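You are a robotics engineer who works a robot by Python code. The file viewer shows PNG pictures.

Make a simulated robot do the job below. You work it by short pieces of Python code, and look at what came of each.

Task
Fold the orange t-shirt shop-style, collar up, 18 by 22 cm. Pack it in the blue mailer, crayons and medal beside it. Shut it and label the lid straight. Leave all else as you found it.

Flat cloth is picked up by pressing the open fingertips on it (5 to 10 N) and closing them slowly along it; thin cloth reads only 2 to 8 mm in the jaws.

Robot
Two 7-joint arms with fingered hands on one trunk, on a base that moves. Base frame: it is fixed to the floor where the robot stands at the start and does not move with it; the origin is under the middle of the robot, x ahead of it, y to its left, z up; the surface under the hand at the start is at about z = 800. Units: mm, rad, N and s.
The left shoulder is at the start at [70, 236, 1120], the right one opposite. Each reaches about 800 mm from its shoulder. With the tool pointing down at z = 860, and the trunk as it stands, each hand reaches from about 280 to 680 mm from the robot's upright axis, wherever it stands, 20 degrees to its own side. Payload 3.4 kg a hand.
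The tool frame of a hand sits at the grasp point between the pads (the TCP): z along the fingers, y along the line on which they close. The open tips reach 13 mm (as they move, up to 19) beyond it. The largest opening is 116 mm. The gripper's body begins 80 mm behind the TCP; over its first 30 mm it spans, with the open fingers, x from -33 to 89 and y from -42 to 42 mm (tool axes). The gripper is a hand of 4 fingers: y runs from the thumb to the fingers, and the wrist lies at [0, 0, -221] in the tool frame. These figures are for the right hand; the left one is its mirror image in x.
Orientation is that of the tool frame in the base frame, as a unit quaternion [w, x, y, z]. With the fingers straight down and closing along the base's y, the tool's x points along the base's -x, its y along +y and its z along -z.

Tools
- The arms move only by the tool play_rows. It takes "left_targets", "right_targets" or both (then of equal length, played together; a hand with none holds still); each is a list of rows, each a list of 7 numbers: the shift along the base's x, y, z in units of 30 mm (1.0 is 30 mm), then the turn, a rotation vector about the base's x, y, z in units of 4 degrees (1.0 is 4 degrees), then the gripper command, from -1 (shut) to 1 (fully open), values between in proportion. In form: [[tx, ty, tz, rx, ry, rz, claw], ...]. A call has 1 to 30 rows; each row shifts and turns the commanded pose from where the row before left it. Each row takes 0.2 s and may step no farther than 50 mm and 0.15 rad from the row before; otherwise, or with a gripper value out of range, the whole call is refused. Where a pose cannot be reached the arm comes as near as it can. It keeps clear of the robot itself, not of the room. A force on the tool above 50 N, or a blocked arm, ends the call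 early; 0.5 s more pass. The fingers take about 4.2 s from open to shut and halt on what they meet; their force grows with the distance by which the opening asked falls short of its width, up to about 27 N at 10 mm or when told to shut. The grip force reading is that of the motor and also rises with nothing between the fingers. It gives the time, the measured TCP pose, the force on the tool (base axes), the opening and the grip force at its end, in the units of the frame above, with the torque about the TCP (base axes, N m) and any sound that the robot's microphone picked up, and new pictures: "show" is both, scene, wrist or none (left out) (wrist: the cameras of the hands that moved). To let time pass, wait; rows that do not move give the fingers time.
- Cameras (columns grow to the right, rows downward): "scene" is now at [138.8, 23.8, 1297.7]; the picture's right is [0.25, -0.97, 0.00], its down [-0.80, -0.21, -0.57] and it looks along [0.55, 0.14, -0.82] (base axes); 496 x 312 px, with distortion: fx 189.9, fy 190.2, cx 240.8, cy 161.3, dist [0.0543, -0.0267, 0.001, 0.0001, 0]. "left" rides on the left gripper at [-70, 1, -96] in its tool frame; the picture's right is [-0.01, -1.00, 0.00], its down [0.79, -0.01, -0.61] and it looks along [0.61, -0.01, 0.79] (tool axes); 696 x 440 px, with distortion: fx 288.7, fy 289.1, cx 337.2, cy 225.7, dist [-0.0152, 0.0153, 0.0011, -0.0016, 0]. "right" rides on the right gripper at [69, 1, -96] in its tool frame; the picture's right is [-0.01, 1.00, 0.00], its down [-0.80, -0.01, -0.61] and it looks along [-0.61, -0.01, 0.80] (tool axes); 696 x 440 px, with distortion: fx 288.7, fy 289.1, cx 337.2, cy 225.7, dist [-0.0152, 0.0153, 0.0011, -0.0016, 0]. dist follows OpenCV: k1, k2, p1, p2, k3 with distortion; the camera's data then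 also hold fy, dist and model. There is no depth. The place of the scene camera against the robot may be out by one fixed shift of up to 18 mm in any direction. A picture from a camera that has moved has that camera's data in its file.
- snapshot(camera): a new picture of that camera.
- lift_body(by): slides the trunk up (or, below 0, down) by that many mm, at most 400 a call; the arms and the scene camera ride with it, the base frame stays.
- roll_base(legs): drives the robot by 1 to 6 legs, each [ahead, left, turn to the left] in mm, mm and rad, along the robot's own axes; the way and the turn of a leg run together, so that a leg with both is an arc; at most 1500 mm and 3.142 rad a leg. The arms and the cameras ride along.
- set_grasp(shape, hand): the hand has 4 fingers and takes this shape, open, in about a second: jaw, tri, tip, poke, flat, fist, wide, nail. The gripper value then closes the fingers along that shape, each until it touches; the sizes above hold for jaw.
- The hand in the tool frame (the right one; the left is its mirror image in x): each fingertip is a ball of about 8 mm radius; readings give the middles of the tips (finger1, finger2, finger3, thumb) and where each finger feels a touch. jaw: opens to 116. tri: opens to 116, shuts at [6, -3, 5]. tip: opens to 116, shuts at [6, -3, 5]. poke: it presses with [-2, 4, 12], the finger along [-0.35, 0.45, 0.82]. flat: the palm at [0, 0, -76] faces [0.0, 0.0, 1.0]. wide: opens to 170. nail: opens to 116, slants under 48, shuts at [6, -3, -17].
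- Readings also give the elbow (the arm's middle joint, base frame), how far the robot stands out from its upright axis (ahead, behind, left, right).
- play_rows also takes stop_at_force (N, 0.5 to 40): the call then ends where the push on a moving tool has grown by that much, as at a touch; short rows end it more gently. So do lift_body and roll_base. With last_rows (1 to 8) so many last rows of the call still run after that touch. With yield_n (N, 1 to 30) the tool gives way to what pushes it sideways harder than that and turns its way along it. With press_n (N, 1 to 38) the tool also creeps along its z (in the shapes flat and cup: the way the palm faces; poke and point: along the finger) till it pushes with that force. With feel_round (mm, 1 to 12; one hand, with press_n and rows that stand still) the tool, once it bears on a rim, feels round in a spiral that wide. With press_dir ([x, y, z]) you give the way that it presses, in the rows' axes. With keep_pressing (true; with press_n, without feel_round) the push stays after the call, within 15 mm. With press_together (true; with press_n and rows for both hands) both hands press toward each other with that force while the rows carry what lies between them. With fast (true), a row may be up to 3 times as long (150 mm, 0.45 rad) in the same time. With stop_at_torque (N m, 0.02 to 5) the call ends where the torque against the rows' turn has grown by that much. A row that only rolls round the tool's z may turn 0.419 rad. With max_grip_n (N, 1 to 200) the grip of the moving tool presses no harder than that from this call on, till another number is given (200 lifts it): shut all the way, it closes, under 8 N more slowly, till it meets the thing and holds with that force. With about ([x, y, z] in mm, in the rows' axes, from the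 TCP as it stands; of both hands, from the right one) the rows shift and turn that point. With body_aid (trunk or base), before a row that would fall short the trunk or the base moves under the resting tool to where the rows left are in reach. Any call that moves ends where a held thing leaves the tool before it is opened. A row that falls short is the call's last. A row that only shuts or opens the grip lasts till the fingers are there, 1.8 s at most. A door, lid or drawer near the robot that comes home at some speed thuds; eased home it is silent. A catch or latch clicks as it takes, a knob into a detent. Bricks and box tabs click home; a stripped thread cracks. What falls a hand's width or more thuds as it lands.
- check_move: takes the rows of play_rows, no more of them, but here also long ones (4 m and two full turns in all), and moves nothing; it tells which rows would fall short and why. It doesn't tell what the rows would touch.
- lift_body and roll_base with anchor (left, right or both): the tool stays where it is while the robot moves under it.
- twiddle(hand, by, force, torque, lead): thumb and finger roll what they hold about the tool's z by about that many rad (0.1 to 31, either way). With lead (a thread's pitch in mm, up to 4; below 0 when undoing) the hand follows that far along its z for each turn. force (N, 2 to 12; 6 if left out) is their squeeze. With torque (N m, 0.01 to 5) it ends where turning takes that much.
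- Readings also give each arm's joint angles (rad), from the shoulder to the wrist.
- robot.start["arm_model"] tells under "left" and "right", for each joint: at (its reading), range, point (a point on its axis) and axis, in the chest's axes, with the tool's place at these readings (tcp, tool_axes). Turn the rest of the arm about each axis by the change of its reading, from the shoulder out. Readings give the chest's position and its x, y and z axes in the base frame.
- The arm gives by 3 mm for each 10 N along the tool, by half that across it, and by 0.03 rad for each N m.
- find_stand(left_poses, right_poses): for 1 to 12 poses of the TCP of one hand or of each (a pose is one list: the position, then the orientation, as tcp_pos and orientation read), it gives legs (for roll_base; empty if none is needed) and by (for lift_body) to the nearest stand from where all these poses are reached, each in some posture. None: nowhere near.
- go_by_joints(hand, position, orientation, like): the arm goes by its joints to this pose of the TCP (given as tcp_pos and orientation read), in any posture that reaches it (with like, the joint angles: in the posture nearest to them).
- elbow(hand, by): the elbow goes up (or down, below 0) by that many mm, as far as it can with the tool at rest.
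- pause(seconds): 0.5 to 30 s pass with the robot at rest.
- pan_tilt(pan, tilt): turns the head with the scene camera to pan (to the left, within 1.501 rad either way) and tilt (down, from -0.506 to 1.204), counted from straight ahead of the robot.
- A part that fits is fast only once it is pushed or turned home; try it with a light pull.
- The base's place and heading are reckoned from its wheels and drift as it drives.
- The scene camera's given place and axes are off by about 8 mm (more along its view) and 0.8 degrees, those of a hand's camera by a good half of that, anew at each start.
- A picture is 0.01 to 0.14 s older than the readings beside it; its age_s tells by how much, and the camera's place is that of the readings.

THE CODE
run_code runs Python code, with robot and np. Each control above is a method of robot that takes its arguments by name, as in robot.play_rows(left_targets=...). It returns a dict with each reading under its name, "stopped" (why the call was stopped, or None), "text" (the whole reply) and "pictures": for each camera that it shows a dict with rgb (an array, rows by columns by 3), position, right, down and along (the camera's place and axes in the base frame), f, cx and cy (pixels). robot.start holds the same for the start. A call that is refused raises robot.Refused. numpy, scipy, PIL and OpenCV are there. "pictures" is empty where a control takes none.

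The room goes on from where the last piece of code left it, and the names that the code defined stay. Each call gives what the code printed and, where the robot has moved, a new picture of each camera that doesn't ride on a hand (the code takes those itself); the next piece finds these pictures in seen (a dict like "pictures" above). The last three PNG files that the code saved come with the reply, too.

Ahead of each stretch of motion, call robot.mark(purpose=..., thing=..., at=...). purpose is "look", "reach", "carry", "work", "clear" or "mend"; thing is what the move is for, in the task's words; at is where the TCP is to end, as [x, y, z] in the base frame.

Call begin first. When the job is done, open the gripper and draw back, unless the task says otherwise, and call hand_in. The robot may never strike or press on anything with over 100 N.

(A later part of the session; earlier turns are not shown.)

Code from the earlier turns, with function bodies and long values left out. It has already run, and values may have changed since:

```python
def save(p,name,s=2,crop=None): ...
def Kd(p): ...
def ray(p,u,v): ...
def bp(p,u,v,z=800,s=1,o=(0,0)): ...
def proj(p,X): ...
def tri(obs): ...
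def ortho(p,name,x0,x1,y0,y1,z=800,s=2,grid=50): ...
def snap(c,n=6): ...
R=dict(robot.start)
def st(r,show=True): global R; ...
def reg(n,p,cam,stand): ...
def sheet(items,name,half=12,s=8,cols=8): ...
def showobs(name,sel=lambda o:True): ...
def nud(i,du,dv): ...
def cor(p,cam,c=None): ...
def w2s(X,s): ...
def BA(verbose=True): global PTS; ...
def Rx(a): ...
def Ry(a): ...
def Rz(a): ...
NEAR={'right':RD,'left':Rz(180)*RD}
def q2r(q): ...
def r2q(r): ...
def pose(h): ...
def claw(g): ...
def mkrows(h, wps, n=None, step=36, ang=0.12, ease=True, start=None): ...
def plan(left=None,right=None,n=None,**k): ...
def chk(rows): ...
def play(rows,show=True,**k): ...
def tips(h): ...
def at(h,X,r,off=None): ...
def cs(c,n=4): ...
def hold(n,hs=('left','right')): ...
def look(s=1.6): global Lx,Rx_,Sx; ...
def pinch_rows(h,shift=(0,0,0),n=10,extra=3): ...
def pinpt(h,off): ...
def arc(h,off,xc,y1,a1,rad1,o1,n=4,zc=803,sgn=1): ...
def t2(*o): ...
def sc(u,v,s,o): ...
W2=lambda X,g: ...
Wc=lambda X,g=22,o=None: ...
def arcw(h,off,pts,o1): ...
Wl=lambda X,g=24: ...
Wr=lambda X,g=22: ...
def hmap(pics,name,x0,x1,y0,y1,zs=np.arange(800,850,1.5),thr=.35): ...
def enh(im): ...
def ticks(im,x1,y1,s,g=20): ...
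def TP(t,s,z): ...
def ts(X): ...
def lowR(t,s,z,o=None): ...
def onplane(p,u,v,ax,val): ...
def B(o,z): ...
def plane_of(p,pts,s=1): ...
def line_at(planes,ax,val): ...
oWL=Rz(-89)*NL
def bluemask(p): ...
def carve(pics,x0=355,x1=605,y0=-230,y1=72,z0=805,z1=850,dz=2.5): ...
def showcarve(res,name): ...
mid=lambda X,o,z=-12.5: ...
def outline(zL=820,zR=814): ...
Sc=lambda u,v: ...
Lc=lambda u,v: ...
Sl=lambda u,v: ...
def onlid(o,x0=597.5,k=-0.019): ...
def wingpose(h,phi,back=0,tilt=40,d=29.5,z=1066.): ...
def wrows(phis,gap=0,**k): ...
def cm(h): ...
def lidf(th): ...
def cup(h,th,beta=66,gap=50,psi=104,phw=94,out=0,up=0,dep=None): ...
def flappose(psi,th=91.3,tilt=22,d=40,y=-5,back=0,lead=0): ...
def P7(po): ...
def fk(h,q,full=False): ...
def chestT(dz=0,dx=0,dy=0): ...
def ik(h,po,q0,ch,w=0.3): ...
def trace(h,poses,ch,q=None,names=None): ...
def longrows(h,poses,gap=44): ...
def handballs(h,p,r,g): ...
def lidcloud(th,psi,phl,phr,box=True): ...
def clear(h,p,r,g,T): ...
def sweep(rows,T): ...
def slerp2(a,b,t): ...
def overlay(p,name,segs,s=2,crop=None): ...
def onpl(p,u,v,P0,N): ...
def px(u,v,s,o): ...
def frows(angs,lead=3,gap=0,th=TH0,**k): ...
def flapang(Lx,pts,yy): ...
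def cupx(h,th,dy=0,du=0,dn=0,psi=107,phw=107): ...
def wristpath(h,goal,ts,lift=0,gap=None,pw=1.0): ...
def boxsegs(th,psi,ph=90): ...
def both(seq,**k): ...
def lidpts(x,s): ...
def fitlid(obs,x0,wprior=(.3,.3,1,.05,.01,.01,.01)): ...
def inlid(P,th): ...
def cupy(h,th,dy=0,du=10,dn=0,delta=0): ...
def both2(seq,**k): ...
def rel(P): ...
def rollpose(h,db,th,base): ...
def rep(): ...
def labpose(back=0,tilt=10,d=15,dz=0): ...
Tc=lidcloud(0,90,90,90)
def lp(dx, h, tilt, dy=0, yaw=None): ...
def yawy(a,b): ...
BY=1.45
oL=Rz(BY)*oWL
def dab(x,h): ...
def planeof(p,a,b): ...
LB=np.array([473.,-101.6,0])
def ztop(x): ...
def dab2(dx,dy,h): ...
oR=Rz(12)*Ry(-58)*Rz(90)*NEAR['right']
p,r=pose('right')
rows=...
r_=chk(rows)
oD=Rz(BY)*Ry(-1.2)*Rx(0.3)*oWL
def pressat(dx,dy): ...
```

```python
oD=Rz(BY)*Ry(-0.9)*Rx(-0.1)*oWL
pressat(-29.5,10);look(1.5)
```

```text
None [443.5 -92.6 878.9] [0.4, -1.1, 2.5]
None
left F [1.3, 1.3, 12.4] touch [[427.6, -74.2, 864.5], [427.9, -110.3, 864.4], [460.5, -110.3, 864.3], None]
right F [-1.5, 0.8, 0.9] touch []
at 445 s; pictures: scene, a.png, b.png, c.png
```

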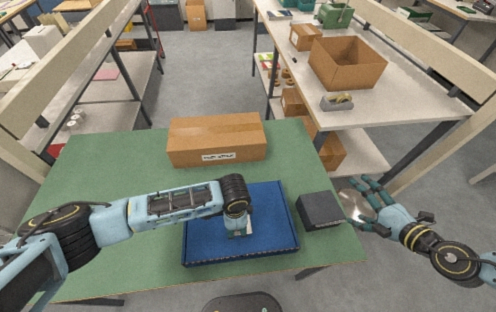

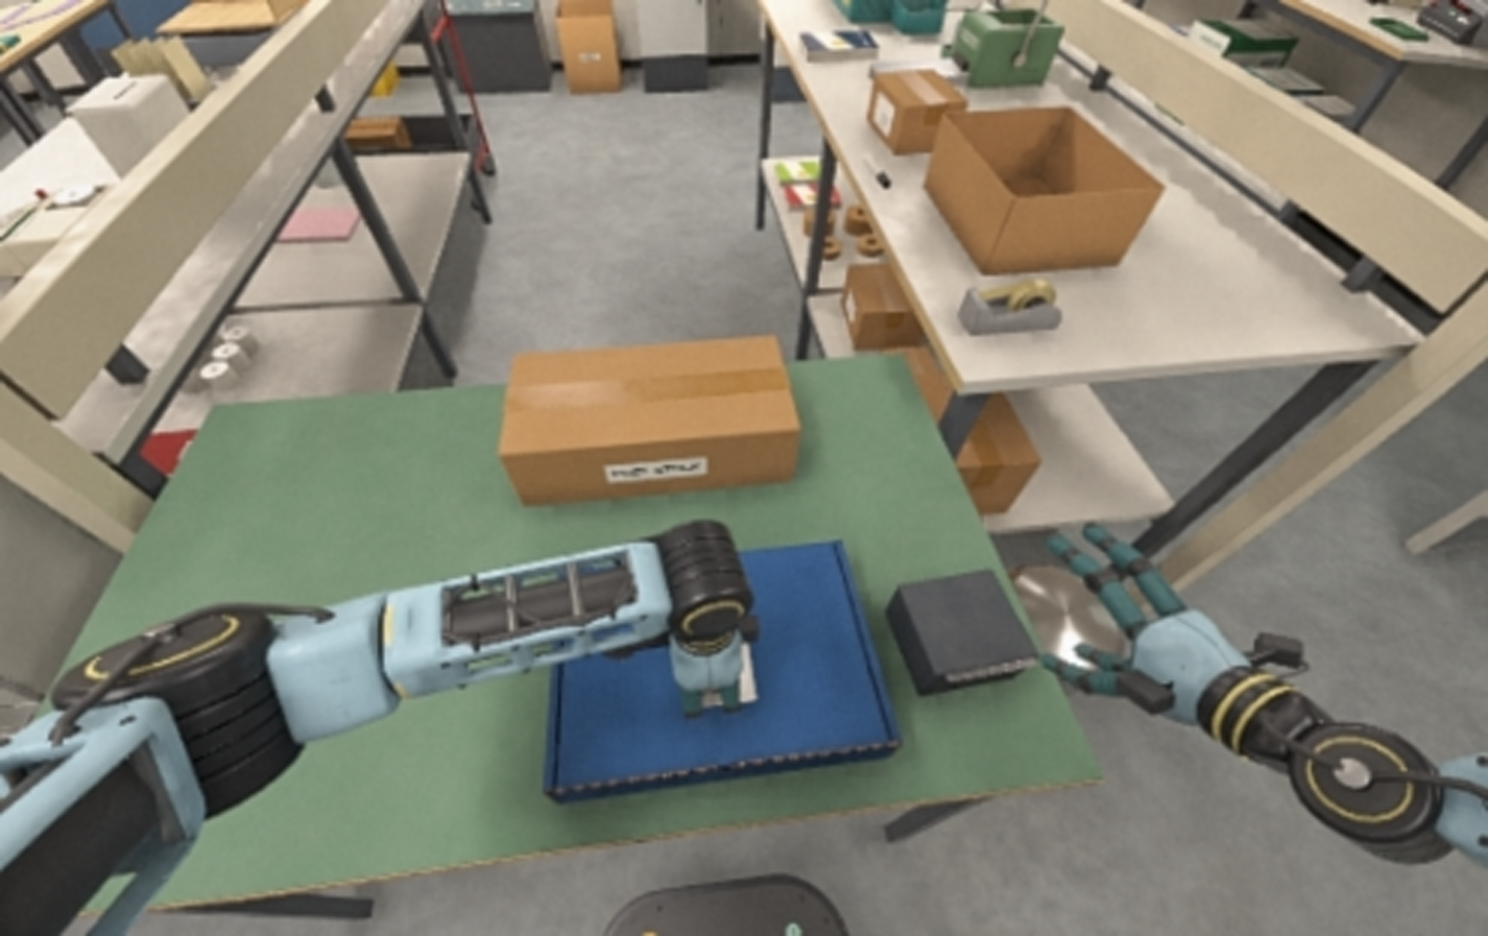

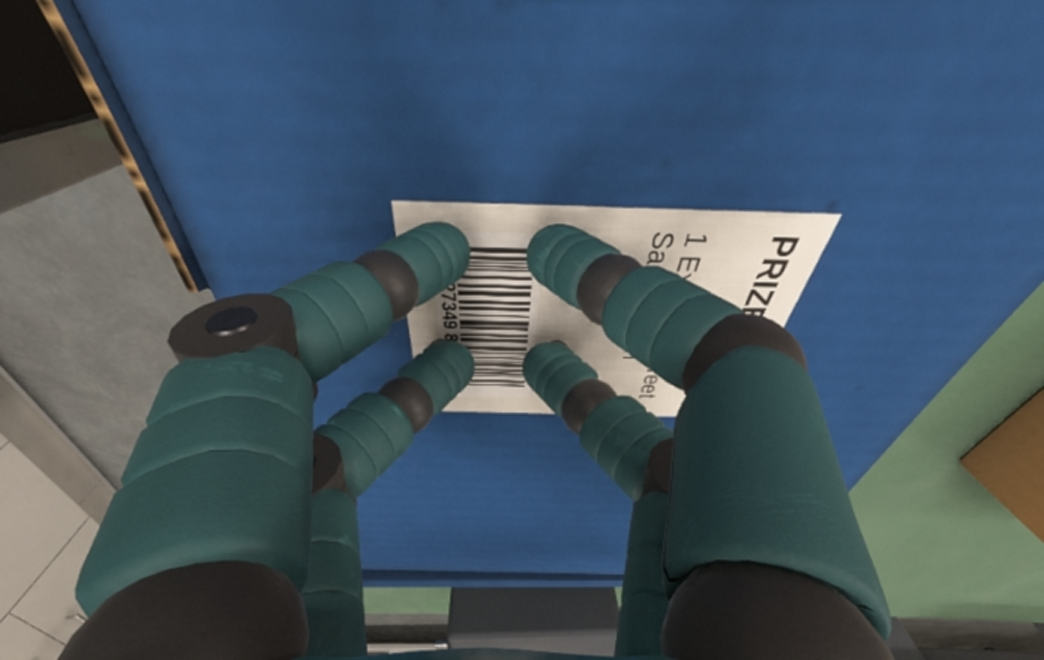

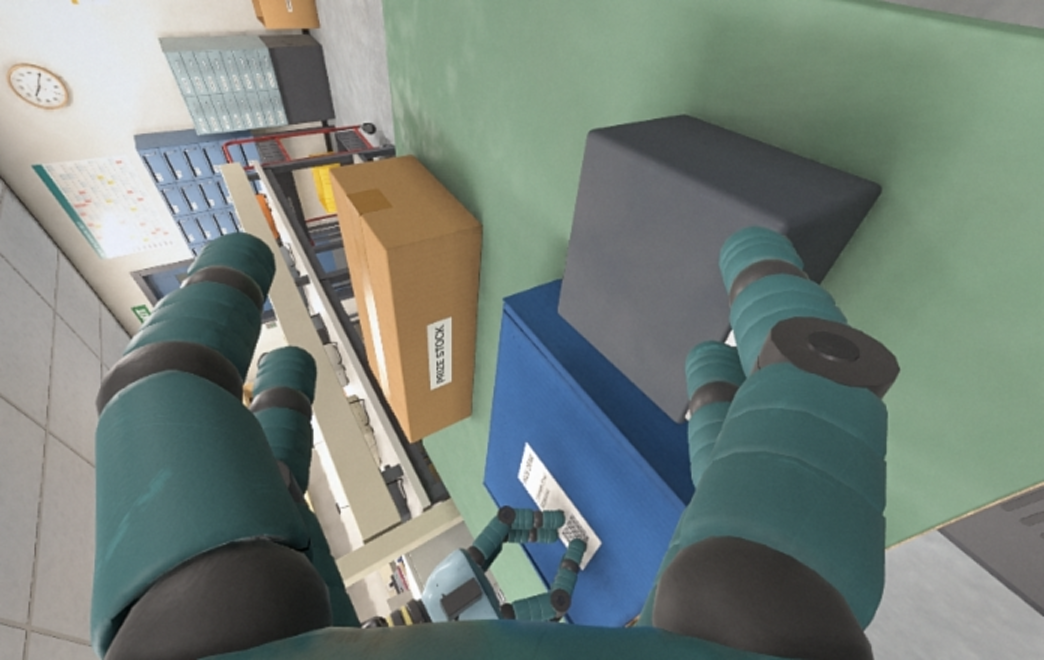

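```python
pl=pose('left')[0];E=[480,150,1010]
rows=plan(left=[(pl+[0,0,26],oL,14),([455,-20,965],oL,65),(E,oL,116)],step=30)
r_=chk(rows)
if 'every row' in r_['text']:
    robot.mark(purpose='clear',thing='label',at=E)
    play(rows);rep();look(1.5)
```

```text
check 11 rows: every row is in reach
left fingertips at the last pose, as now bent (base frame): [[464.0, 169.0, 1000.0], [466.0, 131.0, 1000.0], [496.0, 133.0, 1000.0], [493.0, 170.0, 1001.0]]
t 447.6 stopped None base [83.1, -85.9, 0.01] chest [85.5, -87.3, 1317.7]
  left [480.3, 150.4, 1005.3] [0.001, 0.722, -0.692, -0.001] F [1.0, -0.1, -0.1] gap 115.9 gf 0.1 q [0.98, 1.09, -1.22, 2.09, 1.26, -1.55, -2.15] el [280.0, 381.0, 1242.0]
  right [446.2, -439.3, 985.1] [-0.376, 0.681, -0.549, 0.306] F [-1.9, -0.1, 0.8] gap 115.2 gf 0.0 q [0.76, 1.85, -1.84, 2.32, -1.14, -0.54, -0.78] el [120.0, -593.0, 1348.0]
  > left joints allow a turn about the tool's z of: [0.873, -5.411]
left F [1.0, -0.1, -0.1] touch []
right F [-1.9, -0.1, 0.8] touch []
at 448 s; pictures: scene, a.png, b.png, c.png
```

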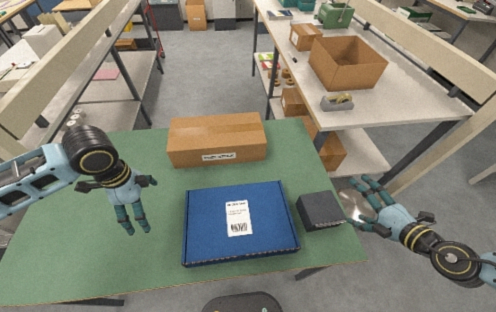

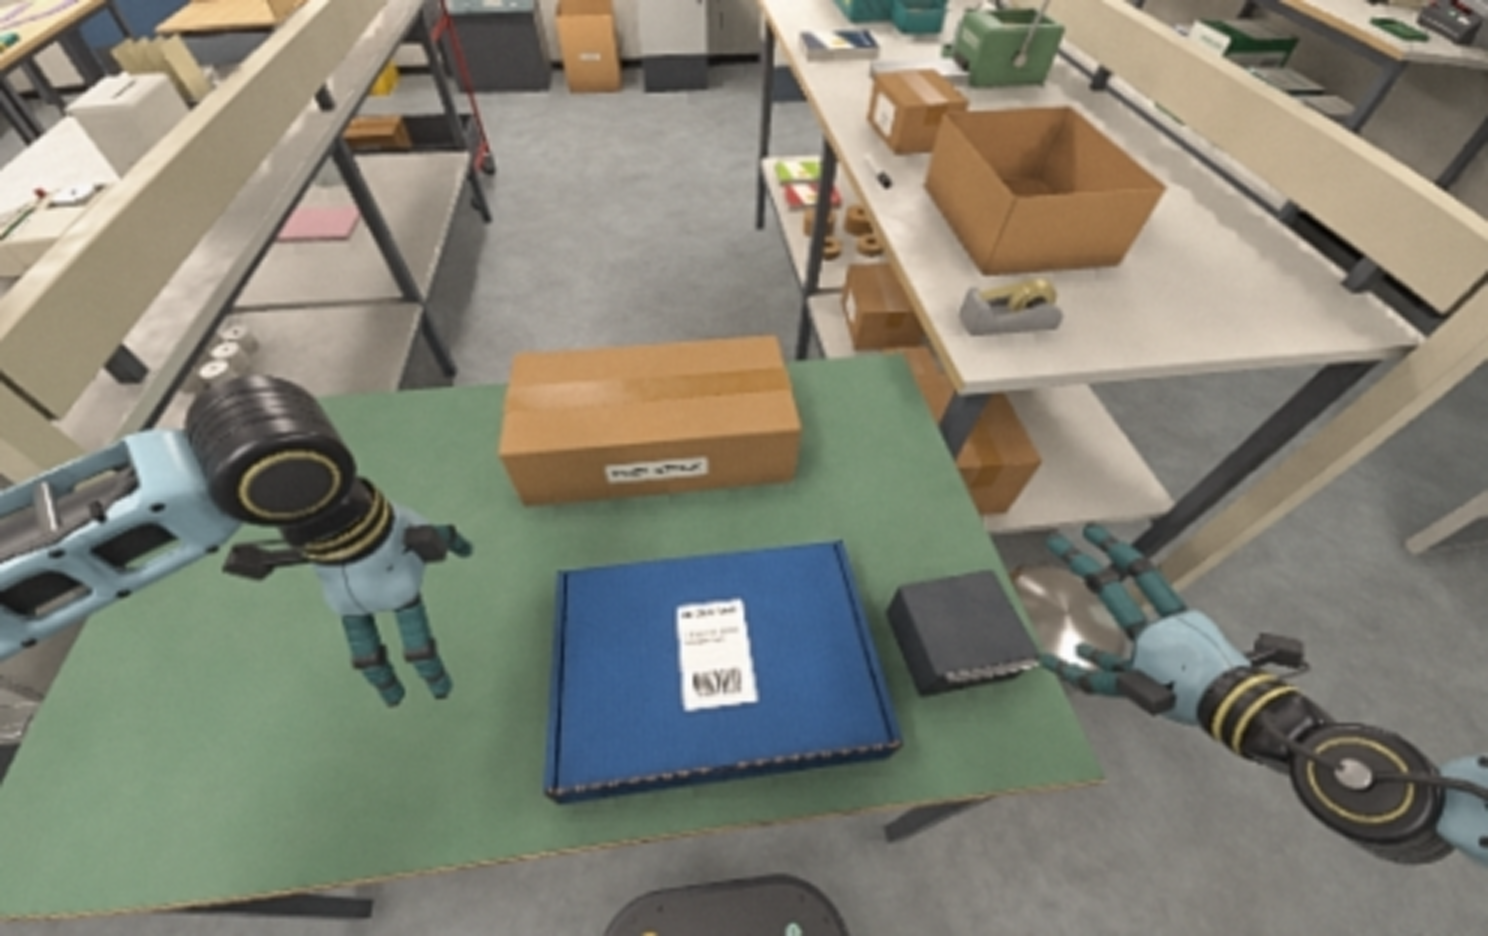

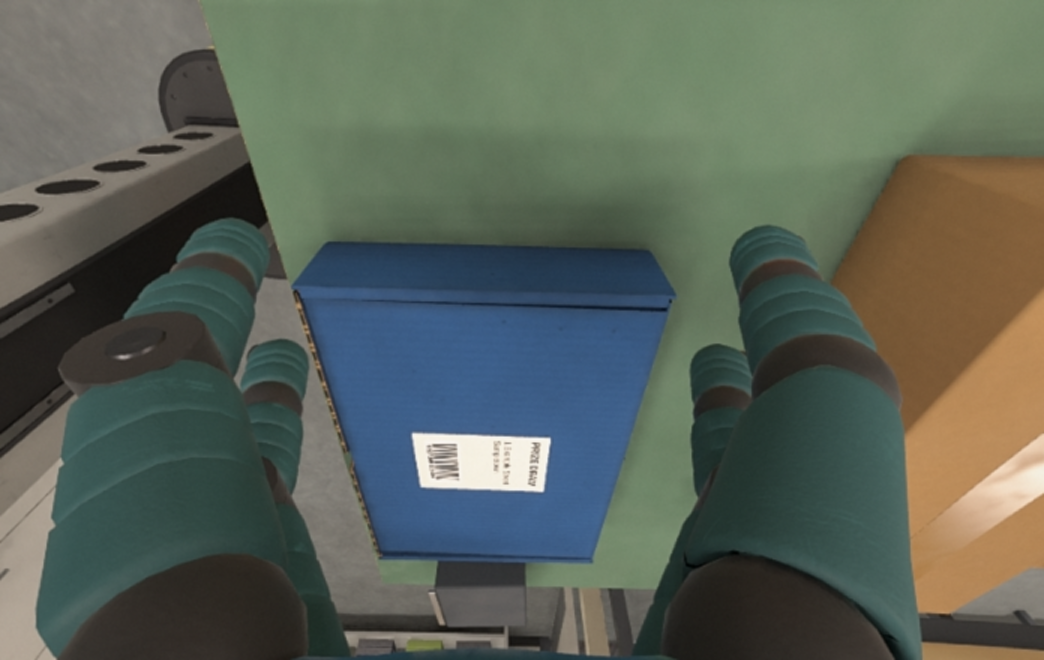

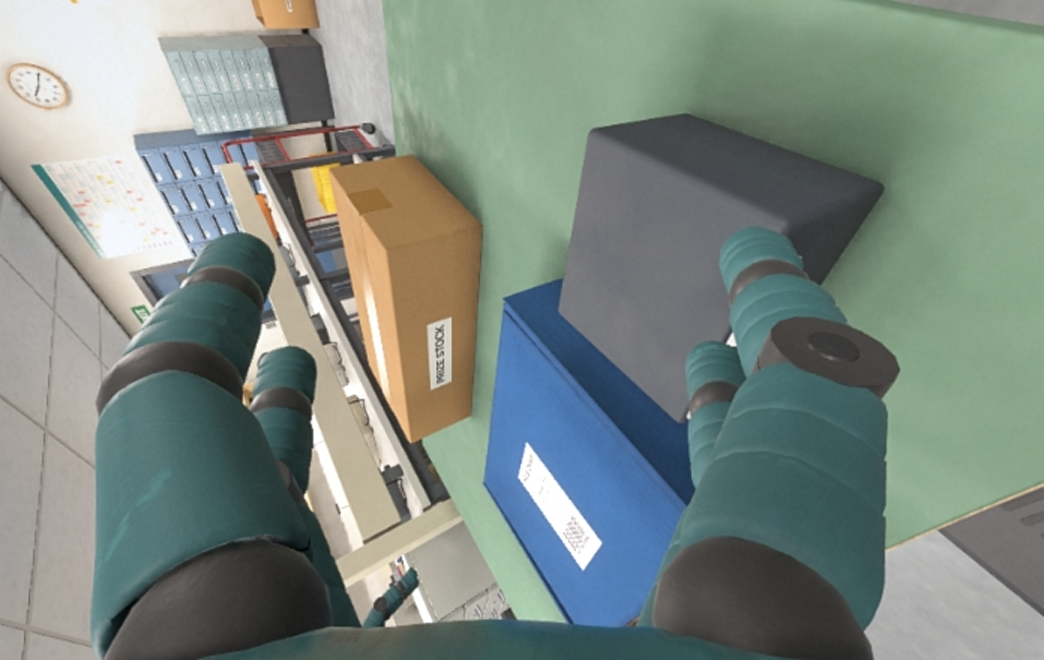

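```python
L0=cs('left',6);st(robot.pause(seconds=5),show=False);L1=cs('left',6);R1=cs('right',6);S1=cs('scene',8)
print('change',np.abs(L0['rgb'].astype(float)-L1['rgb'])[150:380,190:455].mean())
cL={'nl':(412,433),'fl':(550,437),'fr':(545,492),'nr':(420,488)};cR={'nl':(584,570),'fl':(518,476),'fr':(527,443),'nr':(602,542)}
Q={k:tri([(L1,*cL[k],1.5),(R1,*cR[k],1.5)]) for k in cL};print(Q)
P={k:bp(L1,*cL[k],865.7,1.5) for k in cL}
print('label long sides',[round(float(np.degrees(np.arctan2(P[a][1]-P[b][1],P[a][0]-P[b][0]))),1) for a,b in (('fl','nl'),('fr','nr'))],'centre',np.mean(list(P.values()),0))
a,b=bp(L1,295,288,868,1.5),bp(L1,676,298,868,1.5);print('box side',round(float(np.degrees(np.arctan2(b[1]-a[1],b[0]-a[0]))),1))
save(L1,'b.png',4,(180,150,470,390));save(S1,'a.png',7,(170,170,355,280))
```

```text
change 2.2456713152857533
{'nl': (array([415.3, -62.3, 865.5]), [0.5, 0.5]), 'fl': (array([530. , -59.2, 867.7]), [2.3, 2.3]), 'fr': (array([ 532.2, -134.5,  868.2]), [0.0, 0.0]), 'nr': (array([ 417.6, -138.9,  865.8]), [1.1, 1.1])}
label long sides [1.0, 0.3] centre [473.05 -99.85 865.7 ]
box side 1.6
at 453 s; pictures: scene, b.png, a.png
```

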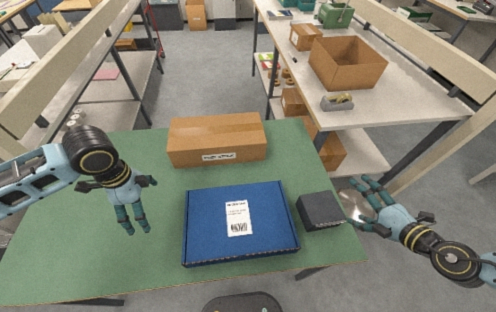

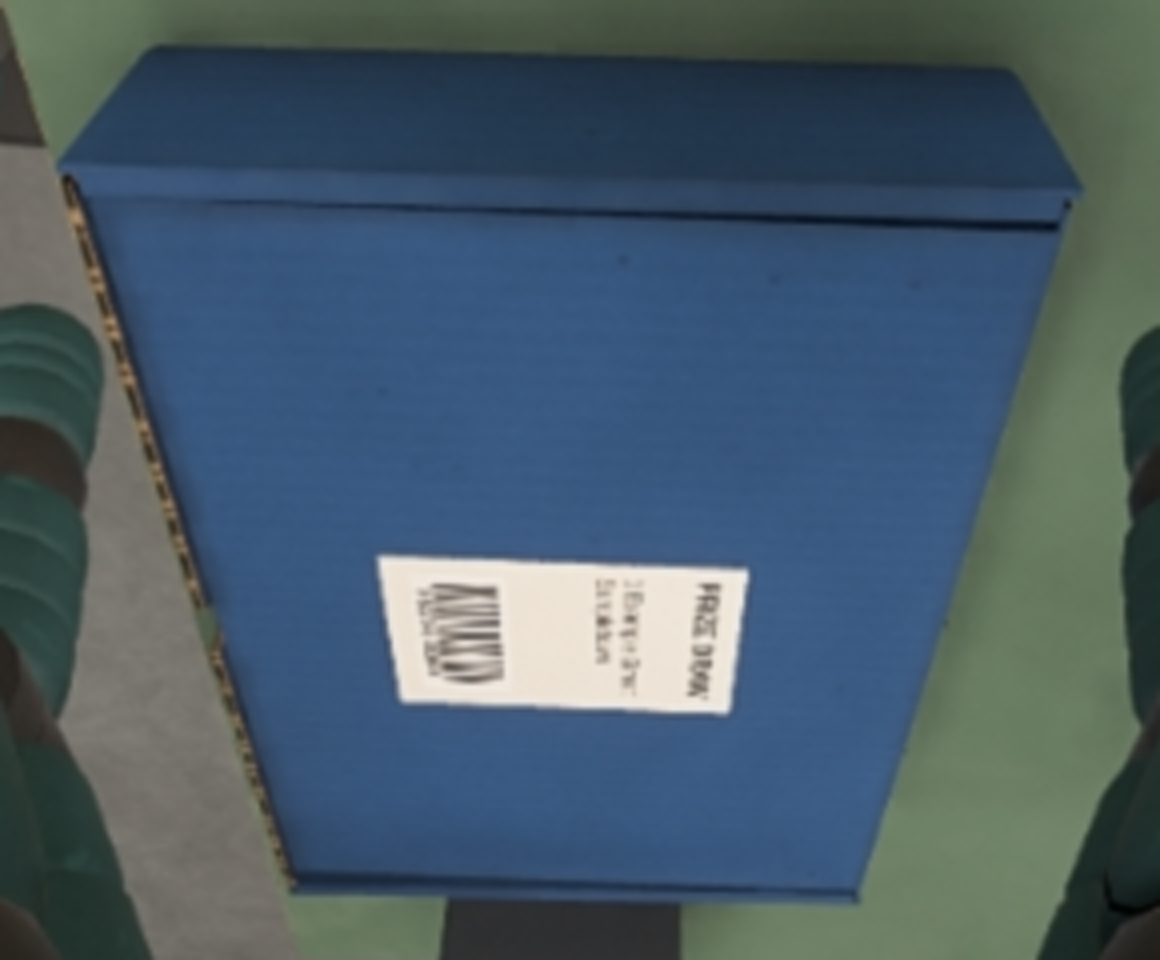

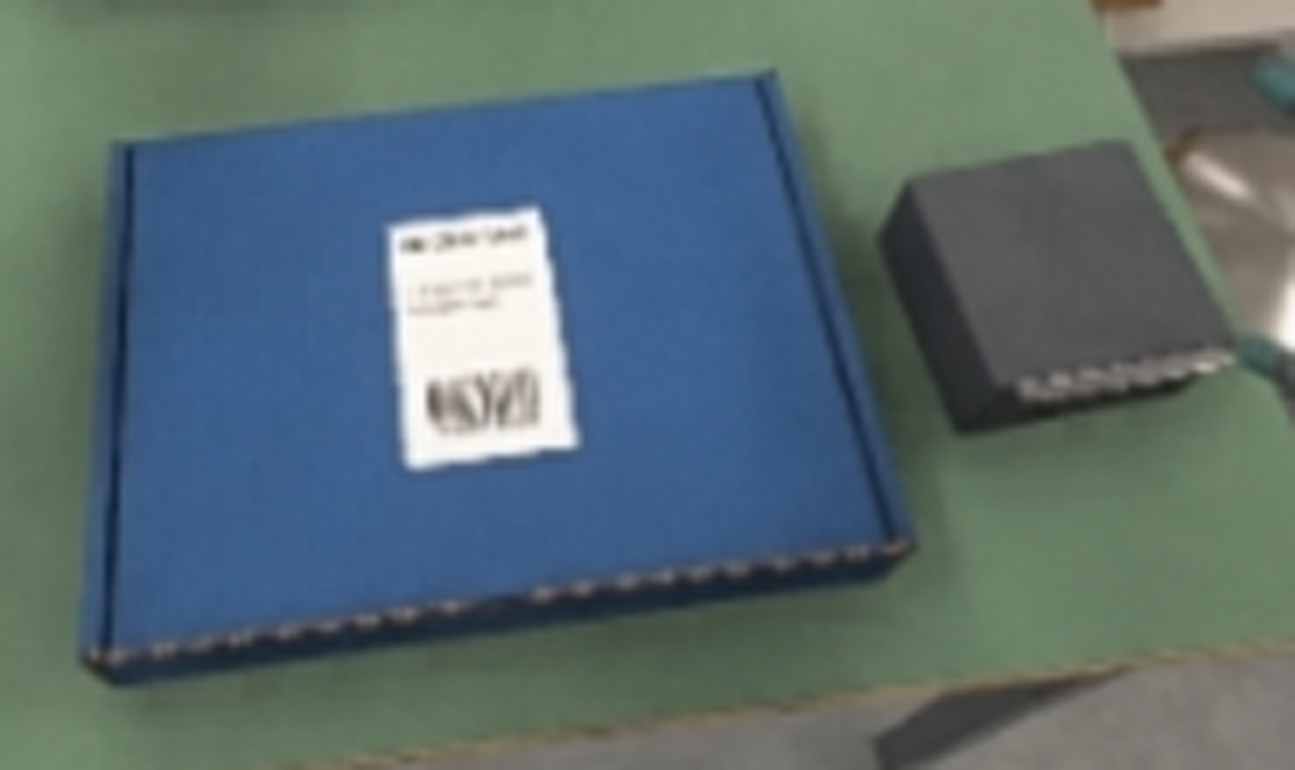

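Request:
hand_in()

```text
Handed in.
```

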